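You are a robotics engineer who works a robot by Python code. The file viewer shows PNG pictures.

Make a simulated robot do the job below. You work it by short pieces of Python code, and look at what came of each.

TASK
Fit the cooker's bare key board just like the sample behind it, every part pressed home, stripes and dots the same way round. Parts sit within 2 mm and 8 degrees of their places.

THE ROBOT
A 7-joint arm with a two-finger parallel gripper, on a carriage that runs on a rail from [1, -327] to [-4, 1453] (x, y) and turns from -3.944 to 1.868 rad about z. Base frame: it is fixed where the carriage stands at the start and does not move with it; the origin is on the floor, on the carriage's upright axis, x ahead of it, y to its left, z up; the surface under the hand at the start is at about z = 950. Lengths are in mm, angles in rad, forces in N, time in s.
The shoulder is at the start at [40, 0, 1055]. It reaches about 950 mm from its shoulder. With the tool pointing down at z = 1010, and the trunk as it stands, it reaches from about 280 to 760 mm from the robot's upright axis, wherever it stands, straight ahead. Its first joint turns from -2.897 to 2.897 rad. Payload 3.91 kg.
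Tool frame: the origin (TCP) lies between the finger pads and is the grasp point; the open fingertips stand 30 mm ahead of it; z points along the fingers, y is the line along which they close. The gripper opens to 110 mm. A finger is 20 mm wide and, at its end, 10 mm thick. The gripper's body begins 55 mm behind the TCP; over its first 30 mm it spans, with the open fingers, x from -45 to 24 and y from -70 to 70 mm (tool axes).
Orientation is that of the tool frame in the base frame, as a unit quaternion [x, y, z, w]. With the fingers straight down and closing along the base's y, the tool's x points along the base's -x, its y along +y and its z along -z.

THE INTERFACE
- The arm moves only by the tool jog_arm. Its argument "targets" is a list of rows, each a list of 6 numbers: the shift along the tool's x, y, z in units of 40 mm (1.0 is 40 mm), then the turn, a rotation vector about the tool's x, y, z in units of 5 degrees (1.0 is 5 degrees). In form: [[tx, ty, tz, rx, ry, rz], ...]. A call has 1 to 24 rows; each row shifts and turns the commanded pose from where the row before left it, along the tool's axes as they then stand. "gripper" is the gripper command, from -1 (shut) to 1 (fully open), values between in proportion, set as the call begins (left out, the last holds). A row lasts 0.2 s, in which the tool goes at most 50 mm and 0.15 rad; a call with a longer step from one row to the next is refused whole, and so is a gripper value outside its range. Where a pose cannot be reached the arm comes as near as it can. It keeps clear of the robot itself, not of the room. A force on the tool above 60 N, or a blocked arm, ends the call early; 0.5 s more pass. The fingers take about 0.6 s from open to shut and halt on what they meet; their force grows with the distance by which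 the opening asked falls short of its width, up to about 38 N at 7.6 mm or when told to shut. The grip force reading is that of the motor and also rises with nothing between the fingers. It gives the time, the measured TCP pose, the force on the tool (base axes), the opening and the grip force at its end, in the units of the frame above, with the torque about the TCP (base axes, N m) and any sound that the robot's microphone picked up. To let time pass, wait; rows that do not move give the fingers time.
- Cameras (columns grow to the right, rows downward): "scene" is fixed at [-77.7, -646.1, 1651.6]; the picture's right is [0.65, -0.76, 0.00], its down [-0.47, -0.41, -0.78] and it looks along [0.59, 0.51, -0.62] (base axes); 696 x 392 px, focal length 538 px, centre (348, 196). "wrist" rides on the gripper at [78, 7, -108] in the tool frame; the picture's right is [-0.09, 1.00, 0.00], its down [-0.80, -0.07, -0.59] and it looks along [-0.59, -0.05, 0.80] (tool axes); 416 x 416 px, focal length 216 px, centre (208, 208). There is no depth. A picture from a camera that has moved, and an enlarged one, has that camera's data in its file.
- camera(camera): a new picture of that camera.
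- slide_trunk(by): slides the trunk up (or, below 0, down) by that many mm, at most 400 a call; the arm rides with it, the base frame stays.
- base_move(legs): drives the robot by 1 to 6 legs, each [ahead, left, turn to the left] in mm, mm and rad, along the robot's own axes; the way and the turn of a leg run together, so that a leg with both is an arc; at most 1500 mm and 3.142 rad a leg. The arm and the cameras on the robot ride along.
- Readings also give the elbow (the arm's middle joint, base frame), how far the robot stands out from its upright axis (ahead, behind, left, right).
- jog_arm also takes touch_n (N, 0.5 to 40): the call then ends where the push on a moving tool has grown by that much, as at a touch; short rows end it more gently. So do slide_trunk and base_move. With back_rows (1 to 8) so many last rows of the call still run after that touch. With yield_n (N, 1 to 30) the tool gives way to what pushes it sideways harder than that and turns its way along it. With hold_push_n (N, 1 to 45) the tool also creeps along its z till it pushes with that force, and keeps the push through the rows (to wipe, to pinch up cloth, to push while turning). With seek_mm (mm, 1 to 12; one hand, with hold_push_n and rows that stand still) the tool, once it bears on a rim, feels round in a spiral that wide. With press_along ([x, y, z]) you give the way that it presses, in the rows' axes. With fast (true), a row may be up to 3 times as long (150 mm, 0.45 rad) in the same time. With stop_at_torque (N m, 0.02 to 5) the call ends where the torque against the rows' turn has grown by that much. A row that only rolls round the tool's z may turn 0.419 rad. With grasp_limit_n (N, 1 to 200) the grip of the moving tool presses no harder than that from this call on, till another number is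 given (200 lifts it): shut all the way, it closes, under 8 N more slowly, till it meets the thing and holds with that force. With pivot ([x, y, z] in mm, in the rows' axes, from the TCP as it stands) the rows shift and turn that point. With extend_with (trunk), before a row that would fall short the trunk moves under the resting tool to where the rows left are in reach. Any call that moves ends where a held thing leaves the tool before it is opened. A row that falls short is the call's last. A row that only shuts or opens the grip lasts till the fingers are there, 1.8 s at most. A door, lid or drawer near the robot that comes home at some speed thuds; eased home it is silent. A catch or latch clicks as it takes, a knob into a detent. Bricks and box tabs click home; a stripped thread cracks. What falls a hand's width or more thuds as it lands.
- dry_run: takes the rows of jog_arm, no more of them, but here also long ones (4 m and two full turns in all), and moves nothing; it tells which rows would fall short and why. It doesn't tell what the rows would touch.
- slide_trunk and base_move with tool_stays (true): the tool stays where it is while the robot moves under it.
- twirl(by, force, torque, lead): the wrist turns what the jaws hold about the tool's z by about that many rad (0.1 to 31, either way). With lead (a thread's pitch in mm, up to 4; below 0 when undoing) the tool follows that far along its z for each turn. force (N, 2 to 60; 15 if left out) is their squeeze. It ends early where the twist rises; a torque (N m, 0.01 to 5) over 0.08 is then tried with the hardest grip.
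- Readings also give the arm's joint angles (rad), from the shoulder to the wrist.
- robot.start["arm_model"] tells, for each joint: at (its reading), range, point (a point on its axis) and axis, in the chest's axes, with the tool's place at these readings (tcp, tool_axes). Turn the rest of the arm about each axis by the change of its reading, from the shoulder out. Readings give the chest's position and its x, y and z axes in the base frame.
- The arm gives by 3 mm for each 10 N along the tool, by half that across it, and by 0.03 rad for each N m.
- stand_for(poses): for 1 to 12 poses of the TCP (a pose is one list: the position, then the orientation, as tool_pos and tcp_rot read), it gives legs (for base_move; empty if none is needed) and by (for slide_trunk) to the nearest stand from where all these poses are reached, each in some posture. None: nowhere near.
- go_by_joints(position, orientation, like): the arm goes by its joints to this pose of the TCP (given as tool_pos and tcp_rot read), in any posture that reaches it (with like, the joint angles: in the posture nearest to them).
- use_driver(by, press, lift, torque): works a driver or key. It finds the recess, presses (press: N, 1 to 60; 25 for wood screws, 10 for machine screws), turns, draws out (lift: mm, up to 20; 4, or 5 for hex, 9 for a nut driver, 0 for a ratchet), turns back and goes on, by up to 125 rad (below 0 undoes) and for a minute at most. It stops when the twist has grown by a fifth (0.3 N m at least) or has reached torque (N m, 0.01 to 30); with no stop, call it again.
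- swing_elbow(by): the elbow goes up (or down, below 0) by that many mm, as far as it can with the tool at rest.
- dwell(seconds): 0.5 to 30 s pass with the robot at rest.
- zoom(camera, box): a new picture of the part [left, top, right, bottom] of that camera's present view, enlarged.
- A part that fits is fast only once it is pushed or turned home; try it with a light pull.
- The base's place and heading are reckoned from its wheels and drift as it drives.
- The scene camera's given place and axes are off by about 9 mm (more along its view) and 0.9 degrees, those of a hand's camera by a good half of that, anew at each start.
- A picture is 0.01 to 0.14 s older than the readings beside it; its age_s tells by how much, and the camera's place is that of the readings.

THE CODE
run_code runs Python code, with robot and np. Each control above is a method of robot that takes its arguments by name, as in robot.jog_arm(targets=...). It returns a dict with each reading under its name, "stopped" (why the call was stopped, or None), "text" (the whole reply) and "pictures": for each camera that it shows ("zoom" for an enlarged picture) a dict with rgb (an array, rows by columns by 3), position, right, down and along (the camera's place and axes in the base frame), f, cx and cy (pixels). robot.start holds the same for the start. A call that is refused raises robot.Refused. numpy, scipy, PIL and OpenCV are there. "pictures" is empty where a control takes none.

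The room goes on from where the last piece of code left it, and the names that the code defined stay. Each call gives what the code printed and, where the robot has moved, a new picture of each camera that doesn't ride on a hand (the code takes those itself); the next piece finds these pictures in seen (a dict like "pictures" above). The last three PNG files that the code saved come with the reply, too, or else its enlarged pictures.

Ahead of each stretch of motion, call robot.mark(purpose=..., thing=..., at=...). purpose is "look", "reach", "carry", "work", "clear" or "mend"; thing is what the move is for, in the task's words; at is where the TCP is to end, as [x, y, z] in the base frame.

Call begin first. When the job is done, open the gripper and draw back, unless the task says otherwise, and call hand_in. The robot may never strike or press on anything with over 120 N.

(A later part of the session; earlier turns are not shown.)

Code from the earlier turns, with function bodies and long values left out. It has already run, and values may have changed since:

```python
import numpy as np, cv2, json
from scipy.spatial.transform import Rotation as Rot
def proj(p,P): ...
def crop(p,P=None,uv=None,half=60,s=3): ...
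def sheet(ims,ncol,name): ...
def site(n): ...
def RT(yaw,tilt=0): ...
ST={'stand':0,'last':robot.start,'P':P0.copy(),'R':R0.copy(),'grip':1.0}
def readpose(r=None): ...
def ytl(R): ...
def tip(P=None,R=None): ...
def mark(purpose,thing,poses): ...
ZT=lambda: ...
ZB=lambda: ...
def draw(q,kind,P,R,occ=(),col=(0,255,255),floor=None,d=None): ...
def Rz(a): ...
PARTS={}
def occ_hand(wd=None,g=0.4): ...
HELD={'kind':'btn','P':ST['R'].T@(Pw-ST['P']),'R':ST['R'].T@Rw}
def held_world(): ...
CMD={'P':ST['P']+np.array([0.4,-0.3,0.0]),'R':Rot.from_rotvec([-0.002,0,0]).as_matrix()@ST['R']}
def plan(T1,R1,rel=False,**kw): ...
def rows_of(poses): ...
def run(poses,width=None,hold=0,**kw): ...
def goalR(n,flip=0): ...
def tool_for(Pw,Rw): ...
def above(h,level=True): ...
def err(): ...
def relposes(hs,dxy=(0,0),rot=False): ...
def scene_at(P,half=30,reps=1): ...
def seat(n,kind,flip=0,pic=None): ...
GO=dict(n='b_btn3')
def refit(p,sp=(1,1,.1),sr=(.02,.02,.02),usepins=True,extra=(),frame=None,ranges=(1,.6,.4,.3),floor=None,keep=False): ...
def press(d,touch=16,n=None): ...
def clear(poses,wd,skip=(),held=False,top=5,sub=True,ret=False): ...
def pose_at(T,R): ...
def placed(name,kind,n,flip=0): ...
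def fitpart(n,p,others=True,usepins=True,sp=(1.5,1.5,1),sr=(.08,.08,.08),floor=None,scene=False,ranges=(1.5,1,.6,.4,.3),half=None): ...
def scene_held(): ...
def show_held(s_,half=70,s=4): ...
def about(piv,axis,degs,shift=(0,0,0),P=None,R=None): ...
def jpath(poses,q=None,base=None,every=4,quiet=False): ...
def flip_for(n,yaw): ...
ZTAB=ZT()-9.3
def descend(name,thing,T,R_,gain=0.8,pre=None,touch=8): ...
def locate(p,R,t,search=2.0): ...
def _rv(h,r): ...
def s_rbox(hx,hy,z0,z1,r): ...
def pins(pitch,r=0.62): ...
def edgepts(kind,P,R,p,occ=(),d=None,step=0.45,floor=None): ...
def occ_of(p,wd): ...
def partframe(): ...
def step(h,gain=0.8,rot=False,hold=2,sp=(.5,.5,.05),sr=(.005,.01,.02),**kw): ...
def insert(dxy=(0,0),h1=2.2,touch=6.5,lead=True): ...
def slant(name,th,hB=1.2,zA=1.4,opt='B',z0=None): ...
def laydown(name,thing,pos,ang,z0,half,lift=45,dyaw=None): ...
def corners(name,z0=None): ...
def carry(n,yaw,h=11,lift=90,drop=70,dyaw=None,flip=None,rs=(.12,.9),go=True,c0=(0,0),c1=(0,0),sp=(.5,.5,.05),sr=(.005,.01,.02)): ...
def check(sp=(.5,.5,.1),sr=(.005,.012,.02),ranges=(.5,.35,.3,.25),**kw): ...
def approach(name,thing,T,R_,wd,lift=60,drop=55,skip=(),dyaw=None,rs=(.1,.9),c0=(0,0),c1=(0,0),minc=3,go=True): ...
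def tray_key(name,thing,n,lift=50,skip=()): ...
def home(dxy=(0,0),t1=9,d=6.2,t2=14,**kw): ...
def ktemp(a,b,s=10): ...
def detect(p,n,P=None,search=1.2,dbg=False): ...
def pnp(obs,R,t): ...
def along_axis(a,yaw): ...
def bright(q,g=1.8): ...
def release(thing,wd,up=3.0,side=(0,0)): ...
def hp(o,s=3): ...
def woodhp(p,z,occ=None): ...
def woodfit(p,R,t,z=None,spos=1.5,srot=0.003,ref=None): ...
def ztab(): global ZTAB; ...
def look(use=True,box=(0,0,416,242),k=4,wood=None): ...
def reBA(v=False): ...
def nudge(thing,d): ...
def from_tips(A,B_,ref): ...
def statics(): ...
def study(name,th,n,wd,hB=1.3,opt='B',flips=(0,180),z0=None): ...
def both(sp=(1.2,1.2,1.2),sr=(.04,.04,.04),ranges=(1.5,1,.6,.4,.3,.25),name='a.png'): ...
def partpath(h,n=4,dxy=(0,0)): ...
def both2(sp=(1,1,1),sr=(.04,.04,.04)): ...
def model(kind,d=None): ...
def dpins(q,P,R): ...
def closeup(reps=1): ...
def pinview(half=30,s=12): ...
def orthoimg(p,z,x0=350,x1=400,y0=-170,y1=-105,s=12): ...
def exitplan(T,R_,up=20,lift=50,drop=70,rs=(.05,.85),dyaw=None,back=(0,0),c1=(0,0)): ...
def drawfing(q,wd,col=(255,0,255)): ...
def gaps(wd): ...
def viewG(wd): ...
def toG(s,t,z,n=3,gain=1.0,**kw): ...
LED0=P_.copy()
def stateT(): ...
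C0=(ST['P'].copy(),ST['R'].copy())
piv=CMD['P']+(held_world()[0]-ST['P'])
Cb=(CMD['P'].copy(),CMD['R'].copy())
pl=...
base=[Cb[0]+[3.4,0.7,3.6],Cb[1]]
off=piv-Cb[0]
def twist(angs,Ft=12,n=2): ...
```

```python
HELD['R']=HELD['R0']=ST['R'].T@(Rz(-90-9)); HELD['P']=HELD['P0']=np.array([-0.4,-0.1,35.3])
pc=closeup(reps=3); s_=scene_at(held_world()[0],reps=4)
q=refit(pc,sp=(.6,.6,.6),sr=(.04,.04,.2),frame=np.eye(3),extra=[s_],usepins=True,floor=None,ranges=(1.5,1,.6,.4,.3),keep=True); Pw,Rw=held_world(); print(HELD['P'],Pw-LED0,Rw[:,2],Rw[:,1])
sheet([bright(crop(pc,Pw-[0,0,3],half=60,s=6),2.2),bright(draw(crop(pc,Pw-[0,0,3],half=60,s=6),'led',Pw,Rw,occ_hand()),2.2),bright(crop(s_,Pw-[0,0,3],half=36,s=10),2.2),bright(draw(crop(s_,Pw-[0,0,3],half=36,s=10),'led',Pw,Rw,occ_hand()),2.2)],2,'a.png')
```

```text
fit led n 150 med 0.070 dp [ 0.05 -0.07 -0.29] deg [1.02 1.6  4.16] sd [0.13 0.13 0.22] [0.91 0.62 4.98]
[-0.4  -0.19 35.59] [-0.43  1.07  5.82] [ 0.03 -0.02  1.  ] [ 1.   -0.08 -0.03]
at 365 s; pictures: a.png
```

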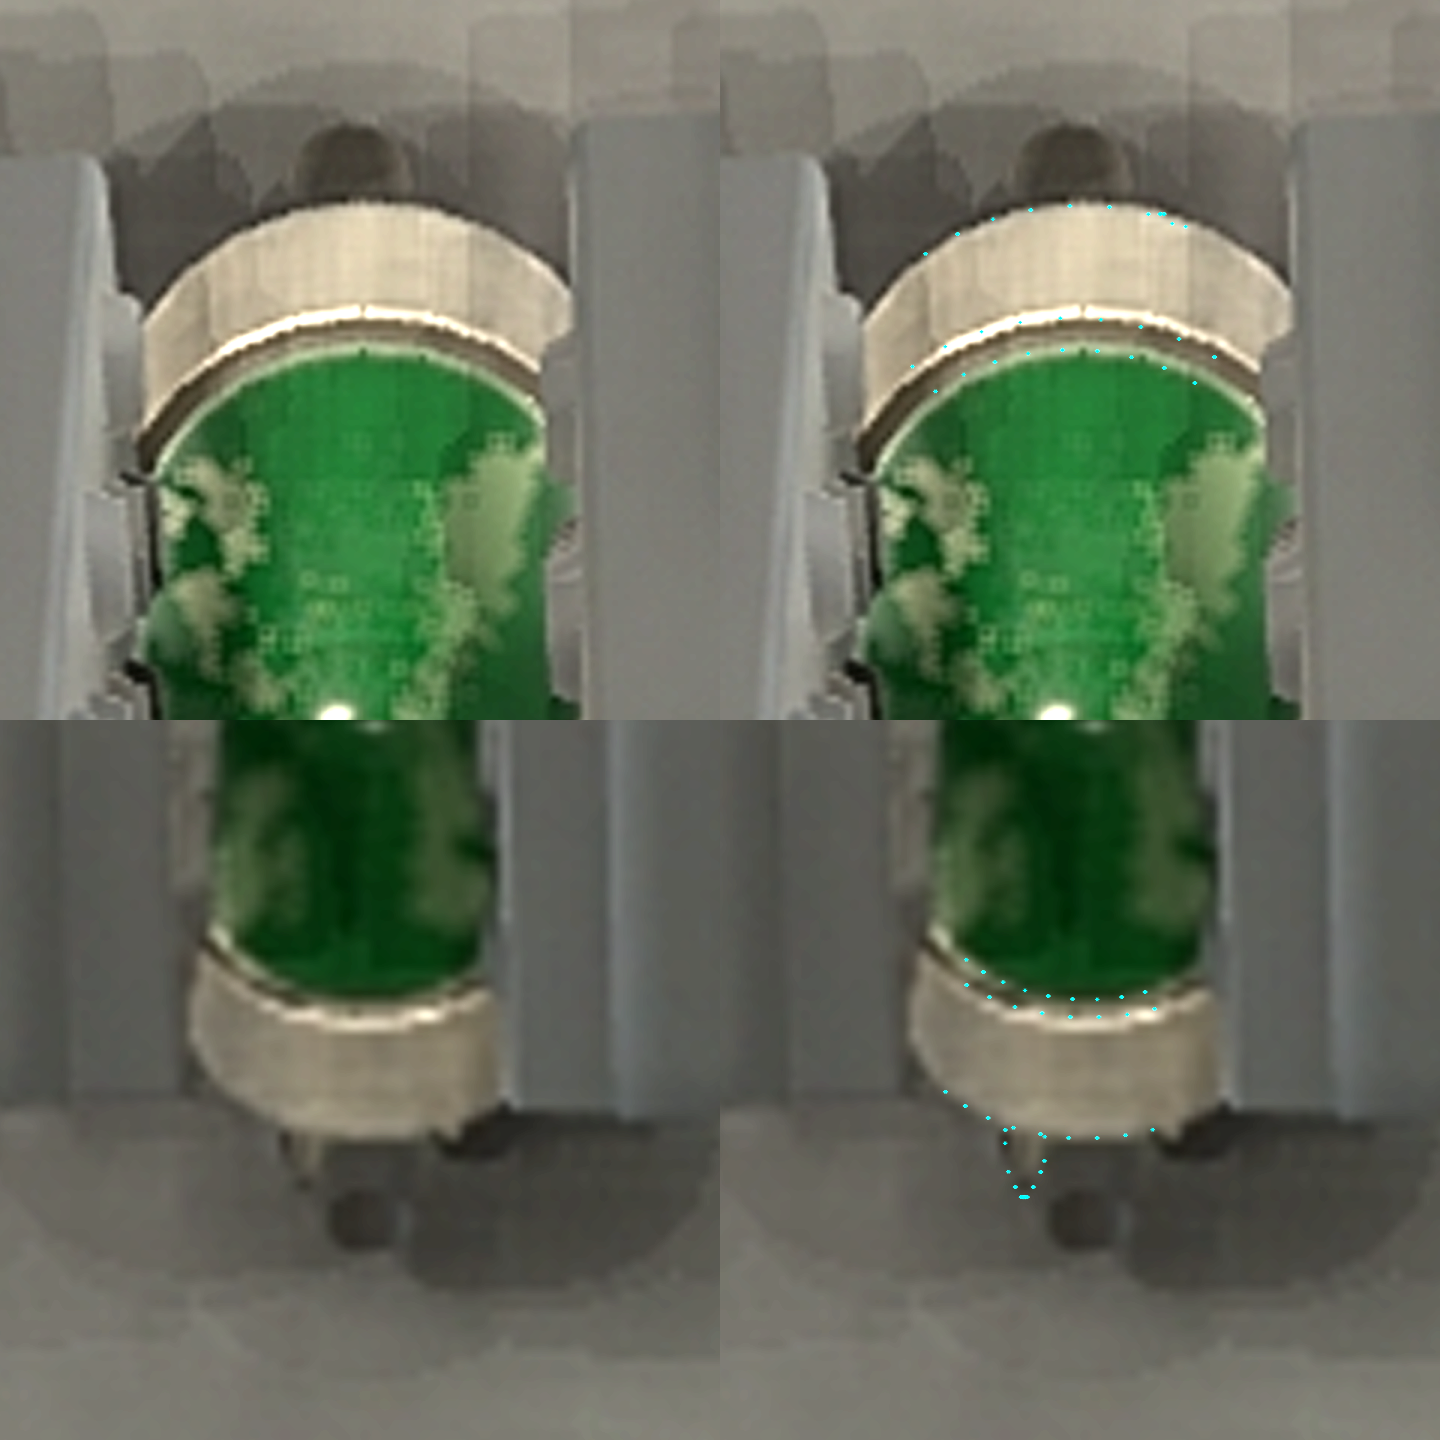

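```python
Pw,Rw=held_world(); 
for a_ in (-21,):
    Rn=Rot.from_rotvec(np.radians([0.7,1.2,0])).as_matrix()@Rz(-90+a_); HELD['R0']=ST['R'].T@Rn
    q=refit(pc,sp=(.4,.4,.4),sr=(.03,.03,.06),frame=np.eye(3),extra=[s_],usepins=True,floor=None,ranges=(.5,.4,.3,.25),keep=True); Pw,Rw=held_world(); print(HELD['P'],Pw-LED0,Rw[:,2],np.degrees(np.arctan2(Rw[1,1],Rw[0,1])))
c=bright(crop(s_,Pw-[0,0,4],half=22,s=20),3); c2=bright(crop(s_,Pw-[0,0,4],half=22,s=20),3)
for t_ in [Pw+Rw@[0,s*2.5,z] for s in(-1,1) for z in(-6,-4.6)]:
    u,v=proj(c2,t_); print(round(u),round(v)); cv2.circle(c2['rgb'],(int(u),int(v)),4,(0,255,255),-1)
sheet([c,c2],2,'a.png')
for f in (0,180):
    T2,R2_=tool_for(site('b_led4'),goalR('b_led4',f)); print(f,np.round(ytl(R2_),1)); clear([pose_at(T2,R2_)],13.5,skip=['ledT'],top=5)
```

```text
fit led n 142 med 0.078 dp [ 0.04 -0.04 -0.08] deg [-0.03  0.58 -0.34] sd [0.15 0.14 0.19] [0.75 0.69 3.03]
[-0.41 -0.25 35.67] [-0.38  1.02  5.75] [ 0.03 -0.01  1.  ] -21.34113605578944
306 605
307 538
596 499
597 433
0 [-31.5  -0.9  -1.7]
  clear: tips-disp 1.9@0, tips-ledR1 2.6@0, tips-board 5.0@0, tips-btnY 7.1@0, tips-film 8.5@0 of 1
180 [148.5  -0.9  -1.7]
  clear: tips-ledR1 1.0@0, tips-disp 3.2@0, tips-board 5.0@0, tips-btnY 7.5@0, tips-film 8.2@0 of 1
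at 365 s; pictures: a.png
```

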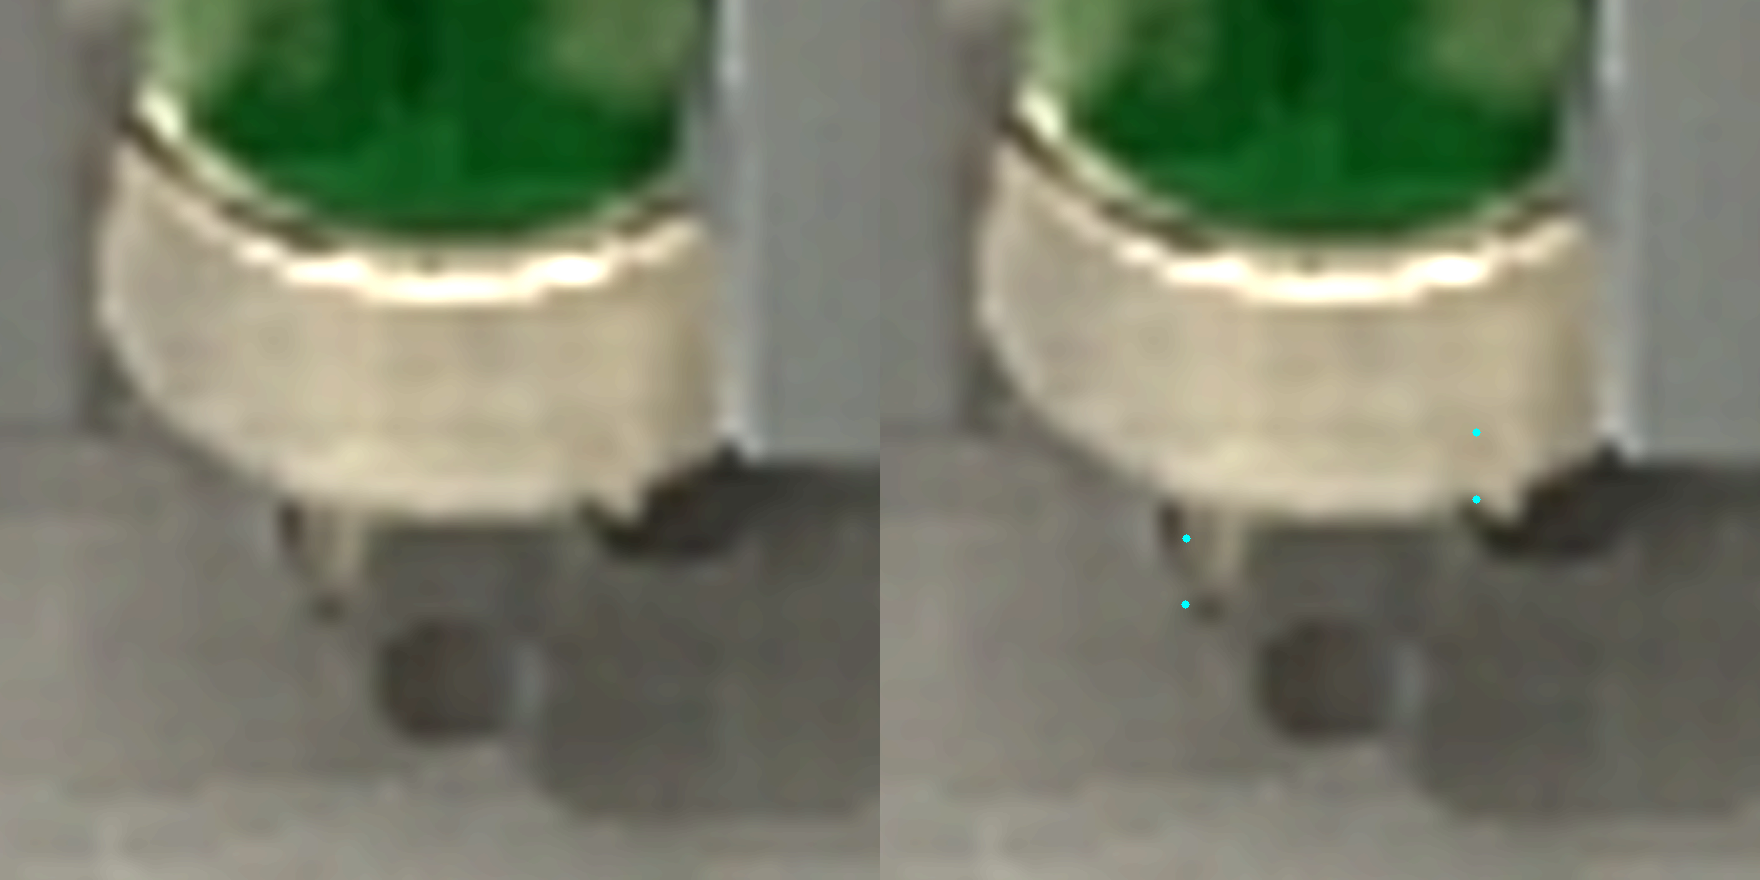

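```python
pl=[(CMD['P']+[0,0,z],CMD['R']) for z in(6,16,24)]; mark('carry','green LED',pl); r=run(pl,hold=3); p=look()
pc=closeup(reps=3); s_=scene_at(held_world()[0],reps=5)
HELD['R0']=ST['R'].T@Rz(-90-23)
q=refit(pc,sp=(.4,.4,.4),sr=(.02,.02,.06),frame=np.eye(3),extra=[s_],usepins=True,floor=None,ranges=(.7,.5,.4,.3,.25),keep=True); Pw,Rw=held_world(); print(HELD['P'],Rw[:,2],np.degrees(np.arctan2(Rw[1,1],Rw[0,1])),ytl(ST['R']))
c=bright(crop(s_,Pw-[0,0,2],half=22,s=20),2); c2=bright(draw(crop(s_,Pw-[0,0,2],half=22,s=20),'led',Pw,Rw,occ_hand()),2)
for t_ in [Pw+Rw@[0,s*2.5,z] for s in(-1,1) for z in(-6,)]:
    u,v=proj(c2,t_); print(round(u),round(v)); cv2.circle(c2['rgb'],(int(u),int(v)),4,(255,0,255),-1)
sheet([c,c2],2,'a.png')
```

```text
t 365.9 stop: None | F [-0.08, -0.23, 0.5] T [-0.03, 0.0, -0.02] w 8.3 ff 38.2 q [-0.39  0.2  -0.08  2.03  0.02  0.91 -0.35]
look: 22 feats rms 0.029 sd [0.05 0.05 0.03] | tip [ 438.68 -186.07  994.55] seen-cmd [-0.58  0.45  0.42] mrad [-1.1  1.   2.9]
 fit led n 153 med 0.073 dp [-0.17  0.18  0.26] deg [-0.59  1.04 -1.63] sd [0.13 0.12 0.19] [0.6  0.58 2.83]
[-0.38  0.   35.41] [0.02 0.01 1.  ] -24.63281719592669 (np.float64(37.0925962903403), np.float64(0.13830550065553854), np.float64(-0.03135292807236396))
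299 696
602 598
at 366 s; pictures: scene, a.png
```

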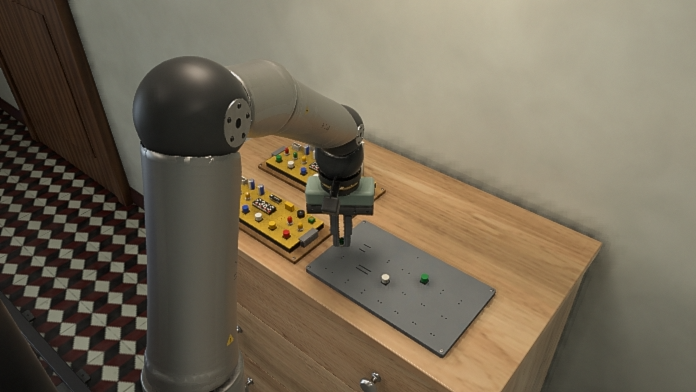

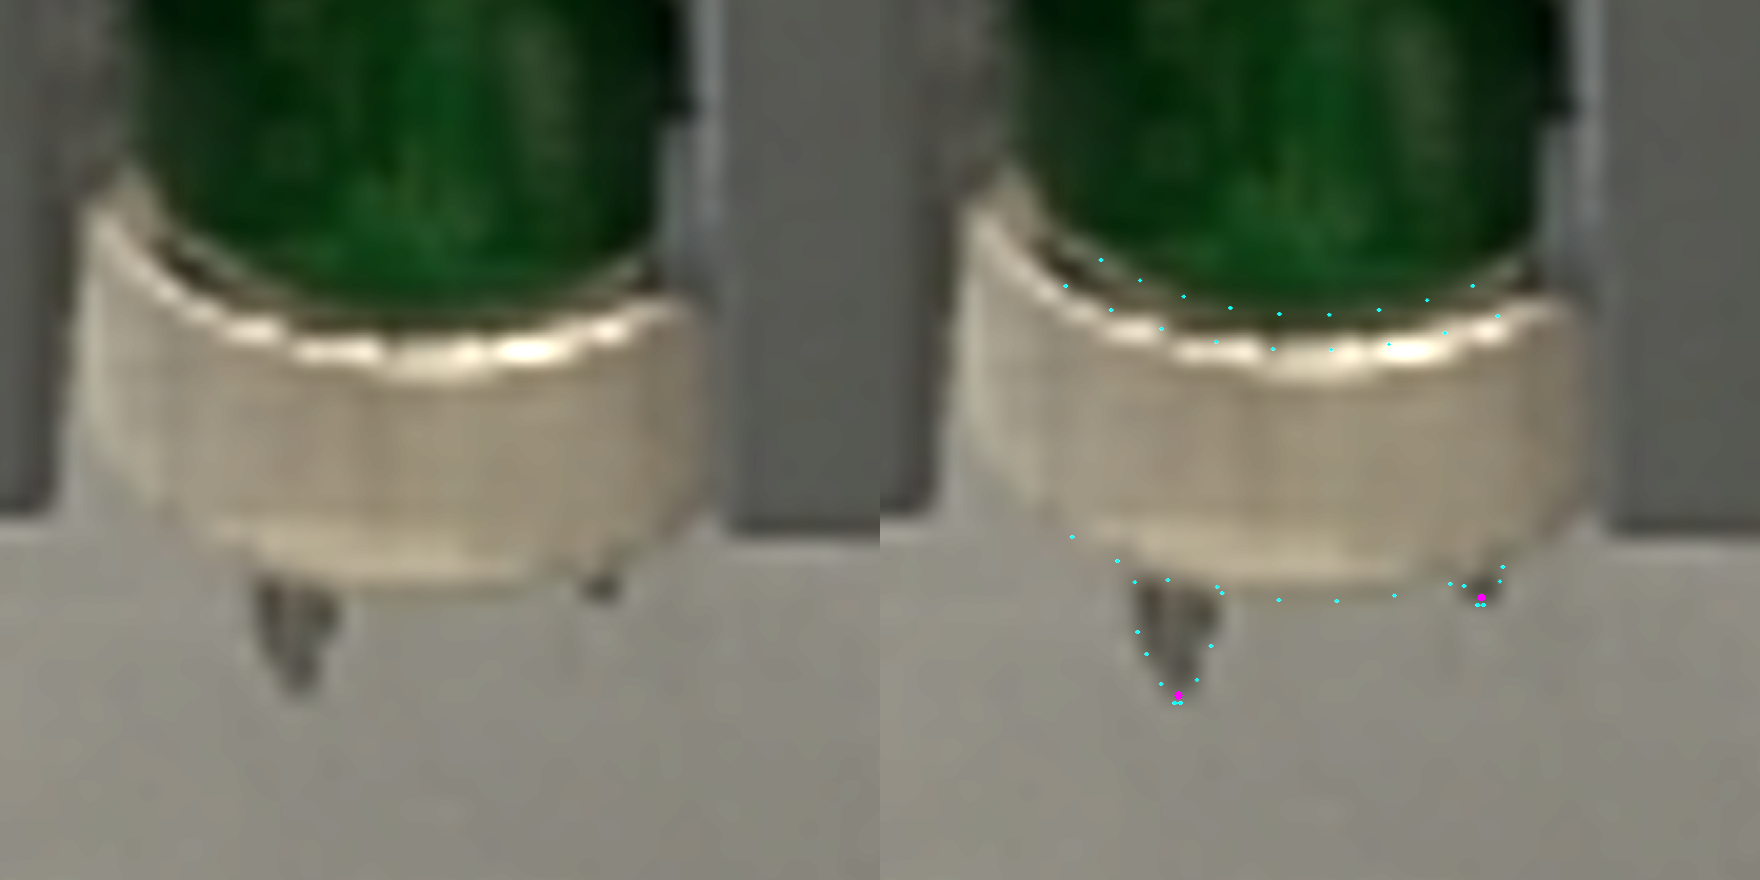

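```python
q=carry('b_led4',-29,h=12,lift=45,drop=75,sp=(.15,.15,.05),sr=(.005,.005,.01))
if q: sheet([q,pinview(half=40,s=9)],2,'a.png')
```

```text
to [431.69 -32.96 991.52] [-28.1  -1.   -0.2]
  clear: tips-ledR1 1.5@0, tips-disp 1.5@0, tips-board 5.2@0, tips-btnY 6.9@0 of 1
   rows 12, least margin 0.56 at j4 row 0, max err 0.0, joint travel 1.5
  path: [('tips-ledR1', np.float64(4.6), 10.0), ('part-board', np.float64(6.0), 10.0), ('tips-btnY', np.float64(9.3), 10.0), ('tips-disp', np.float64(9.5), 10.0), ('tips-film', np.float64(10.9), 10.0)]
t 369.1 stop: None | F [0.3, 0.32, -0.09] T [-0.02, 0.0, -0.01] w 8.3 ff 38.3 q [-0.71  0.34 -0.09  1.83  0.02  0.96  1.1 ]
look: 33 feats rms 0.027 sd [0.13 0.05 0.06] | tip [430.67 -33.34 992.82] seen-cmd [-1.02 -0.38  1.3 ] mrad [2.5 4.7 1.8]
it 3 HE t [  83.19    7.73 -117.41] sd [0.09 0.09 0.16] rot mrad [10.39 -2.02 -7.08] sd [0.23 0.23 0.32] z [960.07 974.09] [0.16 0.16] scale 1.0002 [ 0.09  0.02 -0.04  0.  ]
Traceback (most recent call last):
  File "code99", line 24, in reBA
    if len(w_['obs'])>=5 and not w_.get('skip') and len(VIEWS)%4==0: _reBA(v)
                                                                     ~~~~~^^^
  File "code69", line 4, in reBA
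    a=tool_of(VIEWS[-1]); h0=(HE['R'].copy(),HE['t'].copy()); F0_=np.array(list(FM.values())); BA(verbose=v); retri(); b=tool_of(VIEWS[-1]); F1=np.array(list(FM.values()))
                                                                                                              ~~~~~^^
  File "code21", line 161, in retri
    a=colorblob(Sc,s_[0]*ks,s_[1]*ks,tol=14);b=colorblob(Wc,*w_,tol=14); LP[n]=tri([(Sc,*a[:2]),(Wc,*b[:2])])[0]
  File "code11", line 9, in colorblob
    x0,y0=int(u)-r,int(v)-r
          ~~~^^^
TypeError: int() argument must be a string, a bytes-like object or a real number, not 'list'
at 369 s; pictures: scene, 3440_zoom.png, 3441_zoom.png, 3442_zoom.png
```

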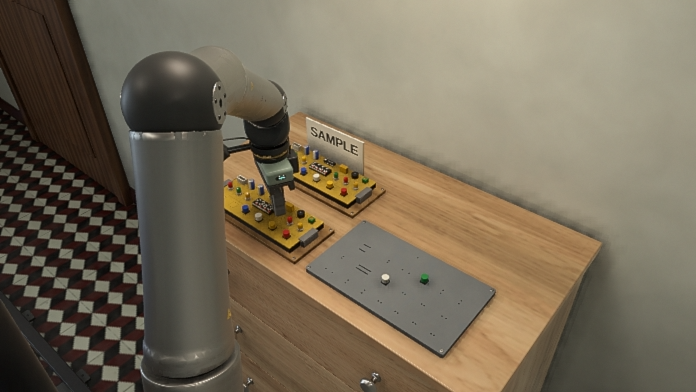

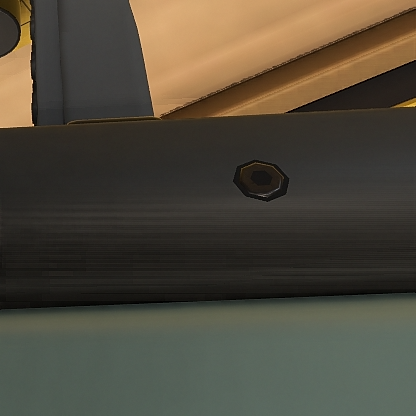

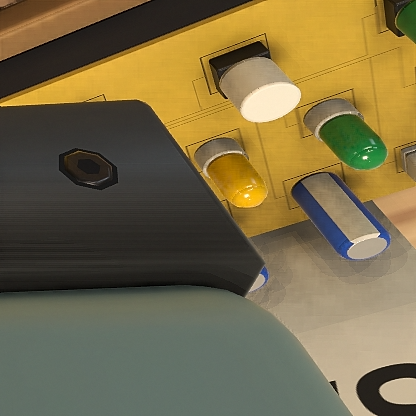

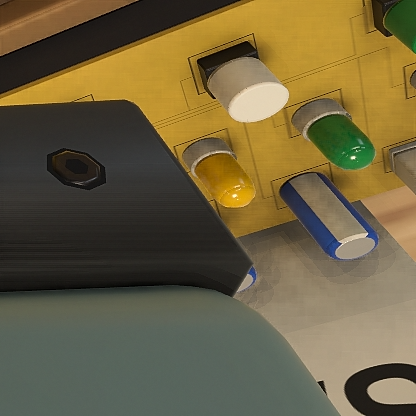

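```python
def reBA(v=False): pass
ztab(); print(ZTAB,ZT(),ZB())
p=look(use=False); q=refit(closeup(),sp=(.15,.15,.05),sr=(.005,.005,.01),frame=partframe(),ranges=(.6,.4,.3,.25)); err()
sheet([q,pinview(half=40,s=9)],2,'a.png')
```

```text
950.1239019265927 960.0739019265927 974.0880093455334
look: 33 feats rms 0.024 sd [0.13 0.05 0.05] | tip [430.69 -33.34 992.83] seen-cmd [-0.8  -0.31  1.05] mrad [2.  3.6 1.5]
 fit led n 64 med 0.046 dp [-0.03  0.    0.01] deg [0.   0.02 0.03] sd [0.11 0.11 0.05] [0.29 0.27 0.51]
  pin tips - holes [-1.06 -0.33  7.3 ] base h 13.30 tilt/yaw deg [0.12 0.29 0.11]
at 369 s; pictures: a.png
```

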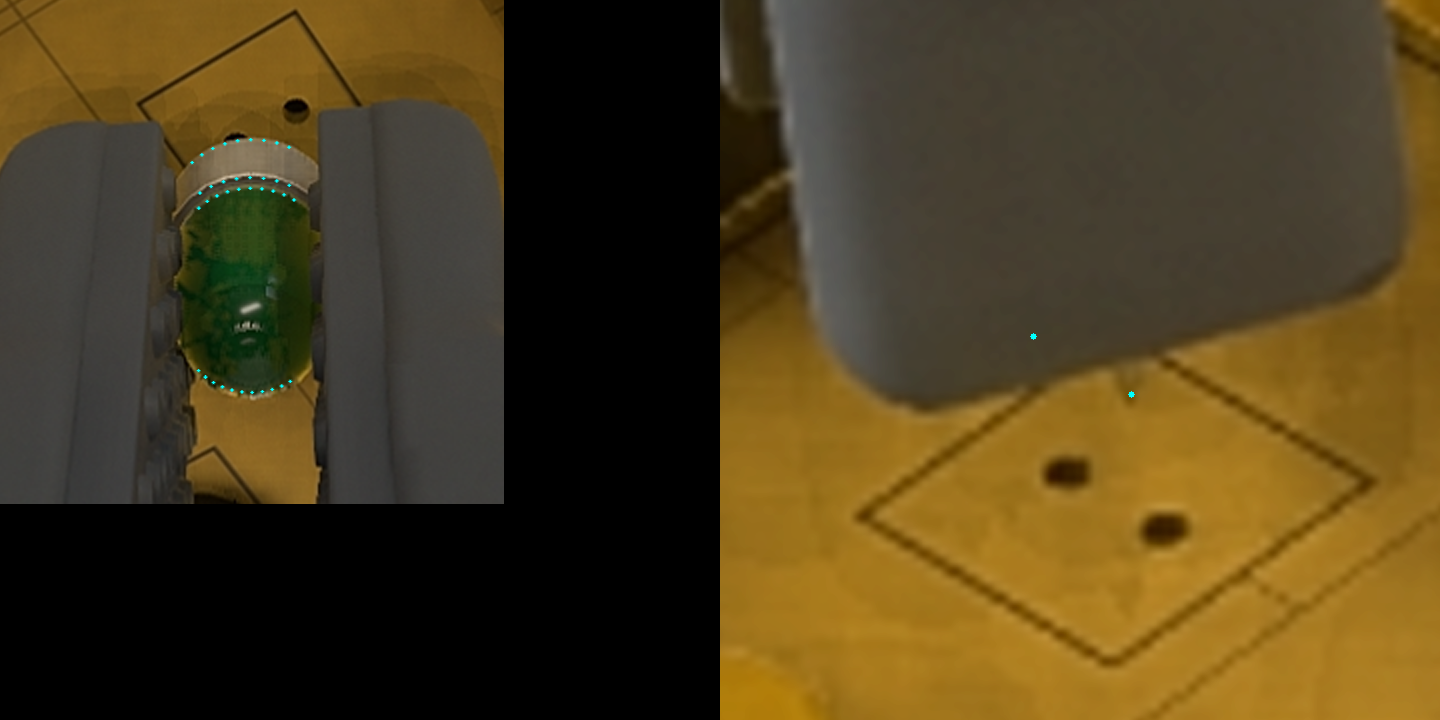

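```python
pl=relposes([10,7.3],dxy=(-0.1,-0.05)); mark('carry','green LED',pl); r=run(pl,hold=3)
p=look(); q=refit(closeup(),sp=(.15,.15,.05),sr=(.005,.005,.01),frame=partframe(),ranges=(.6,.4,.3,.25)); err()
sheet([q,pinview(half=40,s=9)],2,'a.png')
```

```text
t 370.1 stop: None | F [0.2, -0.01, 0.77] T [0.0, -0.03, 0.0] w 8.3 ff 37.5 q [-0.71  0.35 -0.09  1.83  0.02  0.95  1.1 ]
look: 29 feats rms 0.014 sd [0.15 0.07 0.08] | tip [431.75 -32.46 986.22] seen-cmd [-0.7   0.3   0.45] mrad [1.4 2.  1.8]
 fit led n 64 med 0.054 dp [-0.03  0.03  0.01] deg [0.   0.02 0.1 ] sd [0.11 0.11 0.05] [0.29 0.27 0.52]
  pin tips - holes [0.03 0.57 0.7 ] base h 6.70 tilt/yaw deg [0.03 0.23 0.13]
at 370 s; pictures: scene, a.png
```

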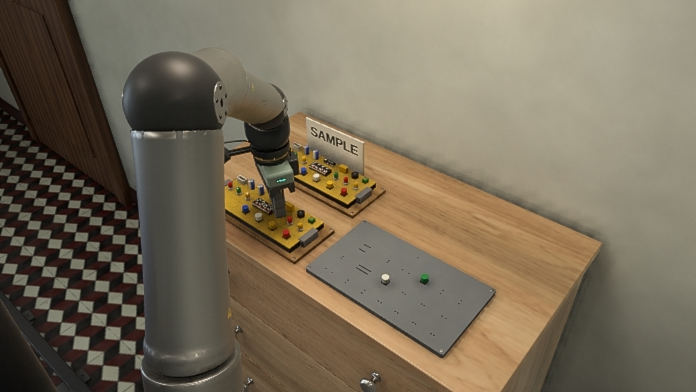

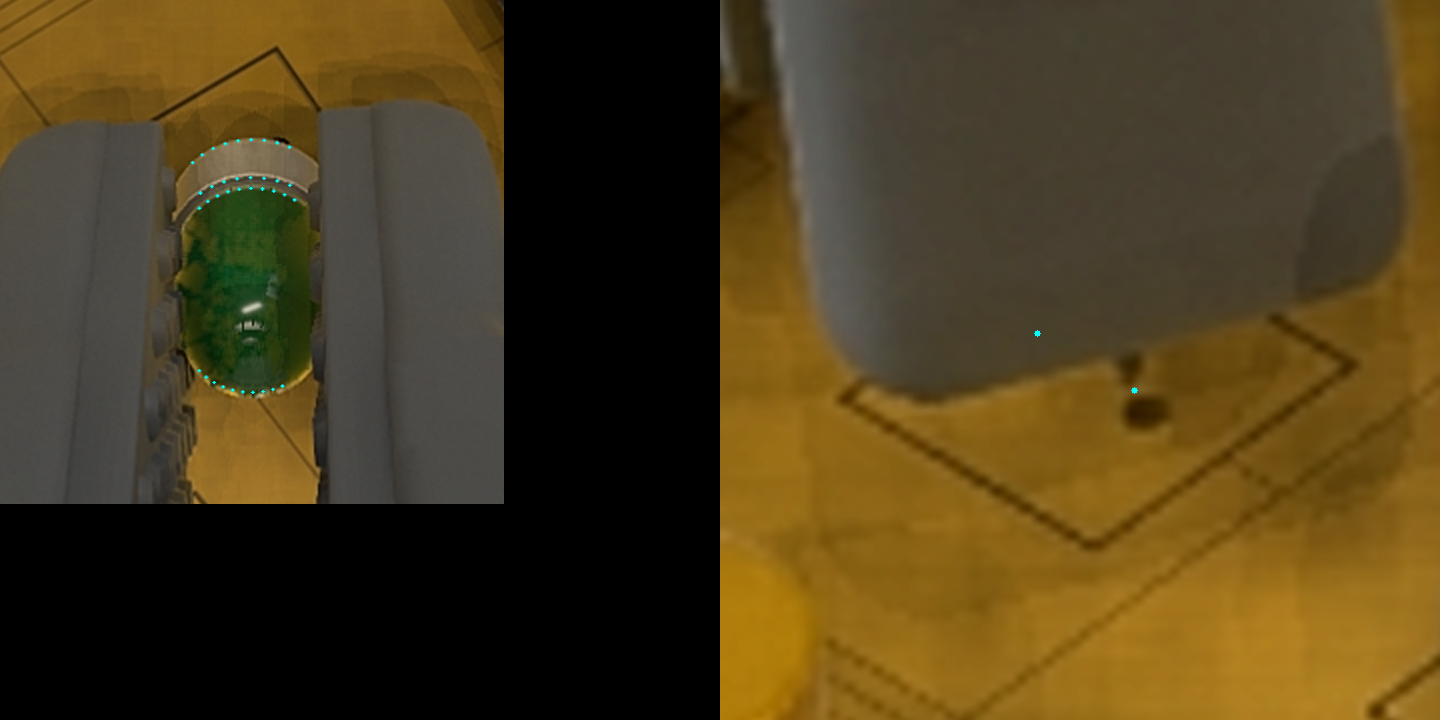

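```python
pl=relposes([6.7,5.8,4.9,4.0,3.1,2.2],dxy=(0.03,-0.05)); mark('work','green LED',pl); r=run(pl,touch_n=9)
p=look(use=False); e=err()
if not r['stopped'] and e[2]<-0.9: r=press(e[2]+6+3.6,touch=14)
q=check(sp=(.3,.3,.3),sr=(.01,.02,.02)); sheet([q],1,'a.png')
```

```text
t 371.8 stop: None | F [0.4, -0.5, 4.1] T [-0.02, 0.02, 0.01] w 8.3 ff 37.8 q [-0.71  0.36 -0.09  1.84  0.02  0.94  1.1 ]
look: 29 feats rms 0.016 sd [0.15 0.07 0.07] | tip [431.83 -32.77 984.06] seen-cmd [-0.48  0.54  2.7 ] mrad [1.9 1.4 1.9]
  pin tips - holes [ 0.11  0.26 -1.46] base h 4.54 tilt/yaw deg [0.07 0.22 0.15]
t 373.8 stop: None | F [-1.14, -0.29, 11.09] T [-0.01, 0.01, -0.03] w 8.6 ff 37.7 q [-0.71  0.36 -0.09  1.84  0.02  0.93  1.1 ]
   > heard: snap
look: 27 feats rms 0.017 sd [0.14 0.07 0.08] | tip [431.8  -32.73 978.71] seen-cmd [-0.5   0.58  5.49] mrad [2.6 0.4 0.8]
 fit led n 50 med 0.033 dp [ 0.06 -0.   -0.08] deg [0.   0.25 0.  ] sd [0.27 0.17 0.18] [0.57 0.89 0.94]
  pin tips - holes [ 0.14  0.26 -6.72] base h -0.72 tilt/yaw deg [0.31 0.32 0.09]
at 374 s; pictures: scene, a.png
```

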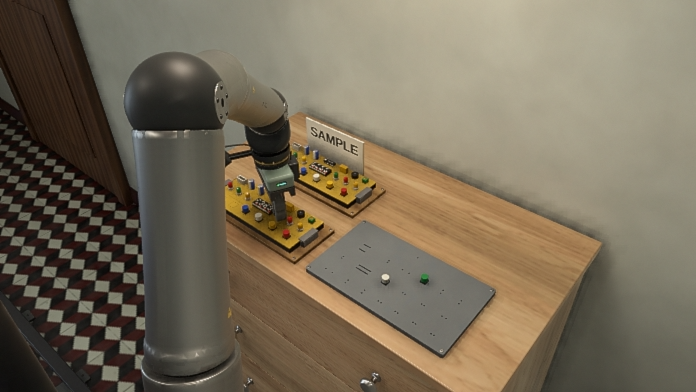

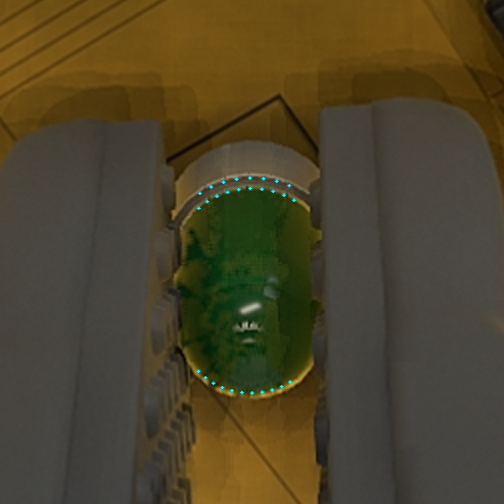

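```python
placed('ledT','led','b_led4',GO['flip'])
release('green LED',12.5,up=5.3,side=(0,-0.2))
P_=PARTS['btnW2'][1]; Tg=np.r_[P_[:2],ZT()+5.3]
pl=exitplan(Tg+[0,0,15],RT(0.3),up=18,lift=35,drop=45); jpath(pl,quiet=True); l1=clear(pl[2:],21,skip=[],ret=True,top=3); l2=clear([(CMD['P']+[0,0,1],CMD['R'])]+pl[:2],12.5,skip=['ledT'],ret=True,top=3); print(l1,l2); d=robot.dry_run(targets=rows_of(pl))['text']; print(d)
if 'every row' in d and l1[0][1][0]>3 and l2[0][1][0]>1:
    mark('reach','white key',pl); r=run(pl[:2])
    if not r['stopped']: r=run(pl[2:],width=21,hold=2)
    p=look()
    o=fitpart('btnW2',p,usepins=False,sp=(1,1,.3),sr=(.01,.01,.03),floor=ZT()-.1,half=15); sheet(o+[seat('b_led4','led',0)],2,'a.png')
```

```text
t 374.5 stop: None | F [0.7, -0.1, -1.3] T [0.04, 0.01, -0.02] w 12.7 ff 0.1 q [-0.71  0.36 -0.09  1.84  0.02  0.93  1.1 ]
   rows 9, least margin 0.46 at j4 row 8, max err 0.0, joint travel 1.1
[(('tips', 'btnW2'), (np.float64(7.203436933354245), 6.0)), (('tips', 'tray'), (np.float64(20.299999999999955), 6.0)), (('tips', 'ledR1'), (np.float64(23.967348297420422), 0.0))] [(('tips', 'ledR1'), (np.float64(2.15227373002564), 0.0)), (('tips', 'disp'), (np.float64(3.3298270302301027), 0.0)), (('tips', 'board'), (np.float64(5.209697843380297), 0.0))]
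every row is in reach
t 375.3 stop: None | F [-0.5, 0.6, 0.2] T [-0.05, 0.01, 0.02] w 12.7 ff 0.1 q [-0.7   0.31 -0.1   1.83  0.02  1.    1.07]
t 377.2 stop: None | F [0.07, -0.27, -0.02] T [-0.01, 0.02, 0.0] w 20.8 ff 0.0 q [-0.27  0.18 -0.21  2.11  0.05  0.86  0.03]
look: 22 feats rms 0.020 sd [0.06 0.04 0.03] | tip [ 438.08 -284.58  979.96] seen-cmd [-0.73 -0.13 -0.42] mrad [1.5 3.7 1.1]
 fit btn n 731 med 0.054 dp [ 0.01 -0.02 -0.03] deg [-0.18 -0.05  0.11] sd [0.05 0.04 0.07] [0.24 0.26 0.45]
   btnW2 [ 438.82 -284.47  960.39] axis [-0.02 -0.    1.  ] pinline [-1.   -0.01 -0.02]
 fit led n 212 med 0.078 dp [-0.1   0.09  0.19] deg [ 0.52 -0.82 -0.02] sd [0.11 0.12 0.18] [0.7  0.62 1.68]
at 377 s; pictures: scene, a.png
```

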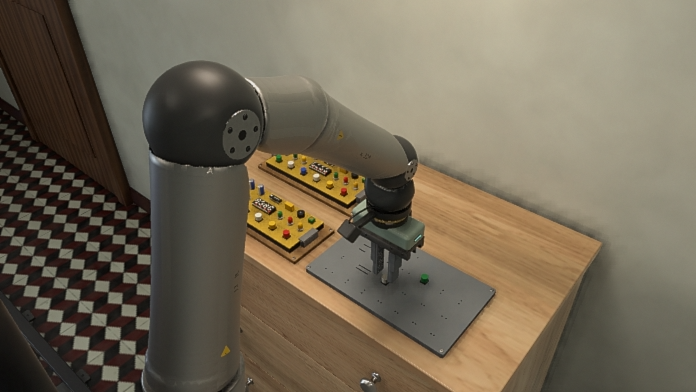

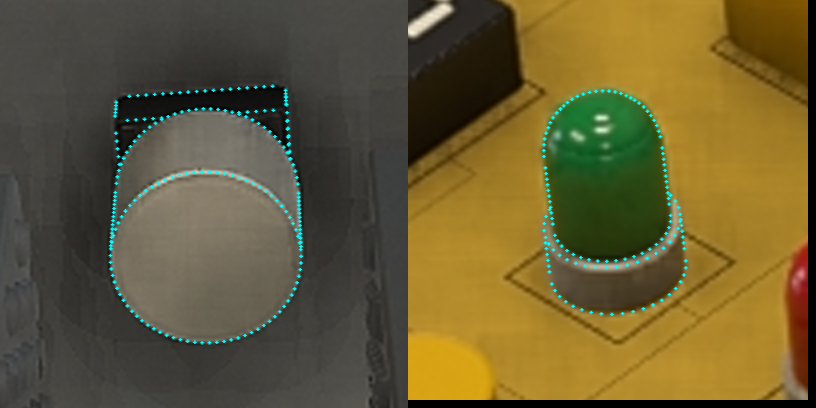

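```python
def softpick(name,thing):
    k,Pw,Rw=PARTS[name]; c=Pw+Rw[:,2]*9
    pl=plan(np.r_[c[:2],ZT()+5.3],RT(0.3),vmax=10,rel='pos'); mark('reach',thing,pl); r=run(pl,hold=2,width=17.5); p=look(); off=tip()-c; print('  offset',off[:2],'tip h',tip()[2]-ZT())
    if abs(off[1])>0.5: r=run([(CMD['P']-[off[0]*.8,off[1]*.8,0],CMD['R'])],hold=1)
    r=run([],width=0,hold=3,grasp_limit_n=6)
    p=look(); HELD.clear(); HELD.update(name=name,kind=k,P=ST['R'].T@(Pw-ST['P']),R=ST['R'].T@Rw); GO['thing']=thing
    q=refit(closeup(),sp=(1,1,.05),sr=(.015,.015,.03),frame=np.eye(3),usepins=False,floor=ZT()-.1,ranges=(1.5,1,.6,.4,.3),keep=True); print('  held',HELD['P'],HELD['R'][:,2])
    pl=[(CMD['P']+[0,0,z],CMD['R']) for z in(3,7,11)]; mark('carry',thing,pl); r=run(pl,touch_n=4)
    p=look(); q2=refit(closeup(),sp=(.5,.5,.05),sr=(.01,.01,.02),frame=np.eye(3),ranges=(1,.6,.4,.3)); print('  held',HELD['P'],HELD['R'][:,2])
    sheet([bright(q,1.4),bright(q2,1.4)],2,'a.png')
softpick('btnW2','white key')
```

```text
t 378.5 stop: None | F [-0.16, 0.07, -0.01] T [-0.01, 0.03, 0.0] w 17.5 ff 0.0 q [-0.27  0.2  -0.2   2.13  0.06  0.82  0.02]
look: 22 feats rms 0.021 sd [0.05 0.04 0.03] | tip [ 438.51 -283.96  965.85] seen-cmd [-0.73  0.43  0.14] mrad [1.2 3.5 1.1]
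  offset [-0.15  0.53] tip h 5.776184779501705
t 379.0 stop: None | F [-0.3, -0.3, -0.2] T [0.0, 0.0, 0.02] w 17.5 ff 0.1 q [-0.27  0.2  -0.2   2.13  0.06  0.82  0.02]
t 380.2 stop: None | F [0.25, -0.21, -0.02] T [0.01, -0.01, -0.01] w 12.2 ff 6.0 q [-0.27  0.2  -0.2   2.13  0.06  0.82  0.02]
look: 22 feats rms 0.019 sd [0.05 0.04 0.03] | tip [ 438.5  -283.97  965.9 ] seen-cmd [-0.72  0.76  0.16] mrad [1.  2.8 0.8]
 fit btn n 112 med 0.036 dp [ 0.01  0.53 -0.  ] deg [ 0.02  0.14 -0.27] sd [0.08 0.14 0.05] [0.71 0.48 0.98]
  held [-0.35  0.03 35.51] [ 0.02 -0.   -1.  ]
t 381.2 stop: None | F [-0.6, 0.4, 0.1] T [0.01, -0.03, 0.01] w 12.2 ff 5.4 q [-0.27  0.18 -0.2   2.12  0.05  0.85  0.02]
look: 22 feats rms 0.016 sd [0.06 0.04 0.03] | tip [ 438.98 -284.52  976.33] seen-cmd [-0.09  0.06 -0.44] mrad [0.9 1.8 0.3]
 fit btn n 119 med 0.036 dp [-0.    0.03 -0.  ] deg [ 0.08  0.12 -0.13] sd [0.07 0.1  0.05] [0.47 0.41 0.82]
  held [-0.35  0.05 35.51] [ 0.02 -0.   -1.  ]
at 381 s; pictures: scene, a.png
```

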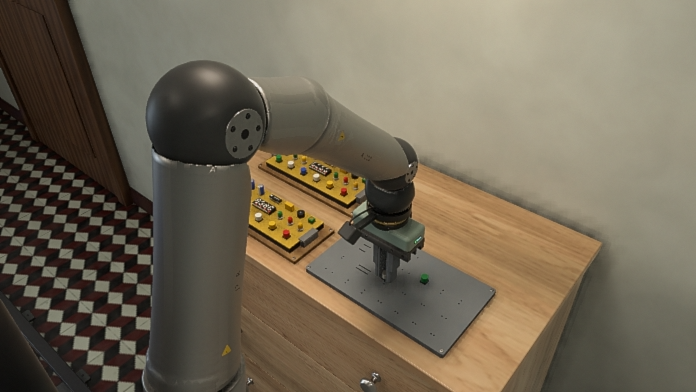

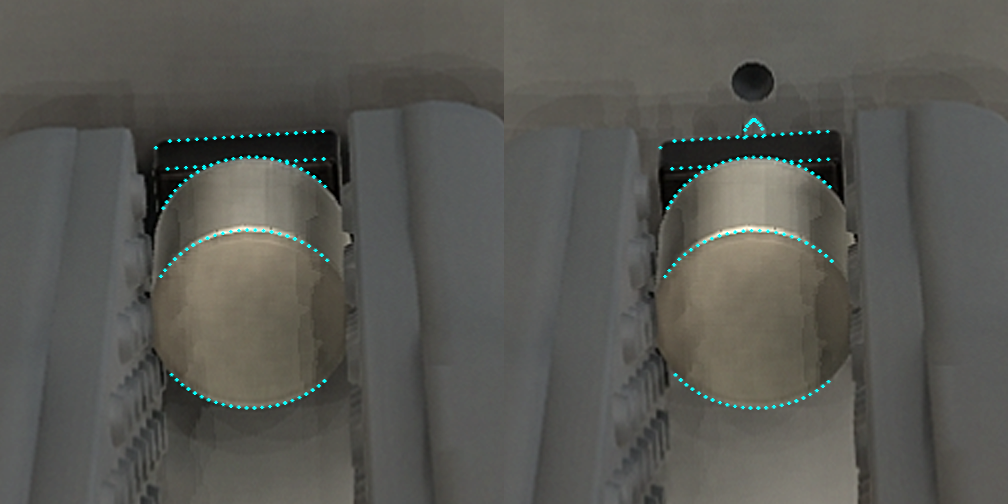

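```python
def carryfirm(n,yaw,h=11,lift=55,drop=65):
    GO['n']=n; GO['flip']=flip_for(n,yaw); T2,R2=above(h); print('  to',T2,np.round(ytl(R2),1)); clear([pose_at(*above(0))],19,skip=[HELD['name']],top=4)
    pl=plan(T2,R2,c0=[0,0,lift],c1=[0,0,drop],rs=(.12,.9)); jpath(pl,quiet=True); l=clear(pl,12,skip=[HELD['name']],held=True,ret=True); print('  path:',[(k[0]+'-'+k[1],round(float(v[0]),1),v[1]) for k,v in l])
    d=robot.dry_run(targets=rows_of(pl))['text']
    if l[0][1][0]<3 or 'every row is in reach' not in d: print('NOT RUN',d); return None
    mark('carry',GO['thing'],pl); r=run(pl,hold=3,width=0,grasp_limit_n=200); p=look()
    q=refit(closeup(),sp=(1,1,.15),sr=(.03,.03,.05),frame=np.eye(3),ranges=(1.5,1,.6,.4,.3,.25),keep=True); err(); print('  held',HELD['P'],HELD['R'][:,2]); s_=scene_held(); sheet([q,show_held(s_)],2,'a.png')
carryfirm('b_btn2',0)
```

```text
to [400.51  70.63 990.6 ] [ 0.6  0.9 -0.2]
  clear: tips-board 5.3@0, tips-btnB 12.0@0, tips-ledY1 15.5@0, tips-ledG 15.6@0 of 1
   rows 11, least margin 0.47 at j4 row 0, max err 0.0, joint travel 0.8
  path: [('part-board', 5.0, 10.0), ('part-btnB', 15.4, 8.5), ('tips-ledY1', 15.6, 10.0), ('tips-btnB', 15.7, 9.5), ('tips-ledG', 15.8, 10.0)]
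t 384.0 stop: None | F [-0.09, -0.17, -0.13] T [0.0, -0.01, 0.01] w 11.3 ff 35.2 q [-0.82  0.46  0.    1.65  0.    1.04  0.81]
look: 26 feats rms 0.020 sd [0.15 0.11 0.13] | tip [400.43  71.26 990.34] seen-cmd [-0.08  0.63 -0.26] mrad [ 0.4 -3.8 -2.7]
 fit btn n 108 med 0.032 dp [-0.01  0.08 -0.01] deg [ 0.41  0.32 -0.07] sd [0.11 0.15 0.15] [0.84 0.54 1.29]
  pin tips - holes [-0.06  0.72  4.73] base h 10.73 tilt/yaw deg [ 0.35 -0.02 -0.09]
  held [-0.34  0.11 35.52] [ 0.01 -0.01 -1.  ]
at 384 s; pictures: scene, a.png
```

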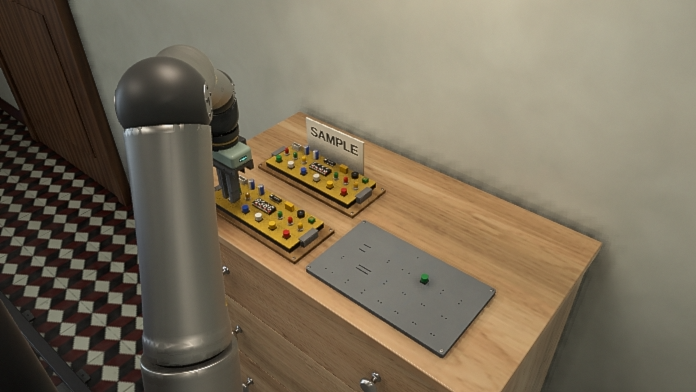

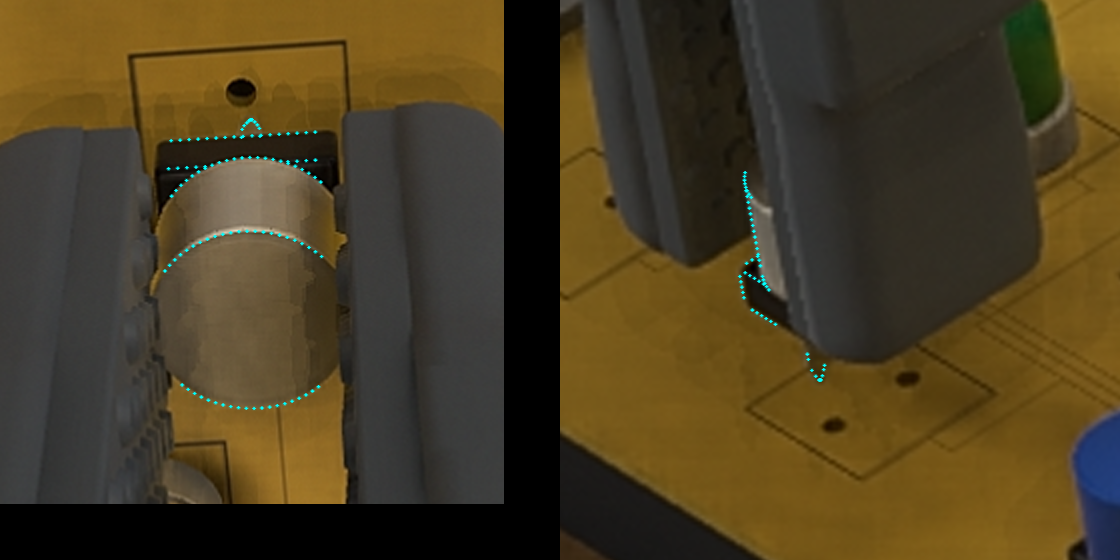

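```python
q=step(7.1,sp=(.05,.3,.3),sr=(.02,.005,.005),hold=3); s_=scene_held(); sheet([q,show_held(s_)],2,'a.png')
```

```text
t 384.9 stop: None | F [0.1, -0.79, 0.46] T [-0.02, 0.01, 0.01] w 11.3 ff 35.6 q [-0.82  0.47  0.    1.66  0.    1.03  0.81]
look: 23 feats rms 0.014 sd [0.17 0.12 0.16] | tip [400.56  70.68 987.08] seen-cmd [0.02 0.5  0.17] mrad [-0.6 -3.8 -2.2]
 fit btn n 107 med 0.029 dp [-0.    0.03 -0.01] deg [-0.04  0.01 -0.02] sd [0.05 0.1  0.06] [0.85 0.25 0.27]
  pin tips - holes [0.09 0.15 1.47] base h 7.47 tilt/yaw deg [ 0.32 -0.05 -0.13]
at 385 s; pictures: scene, a.png
```

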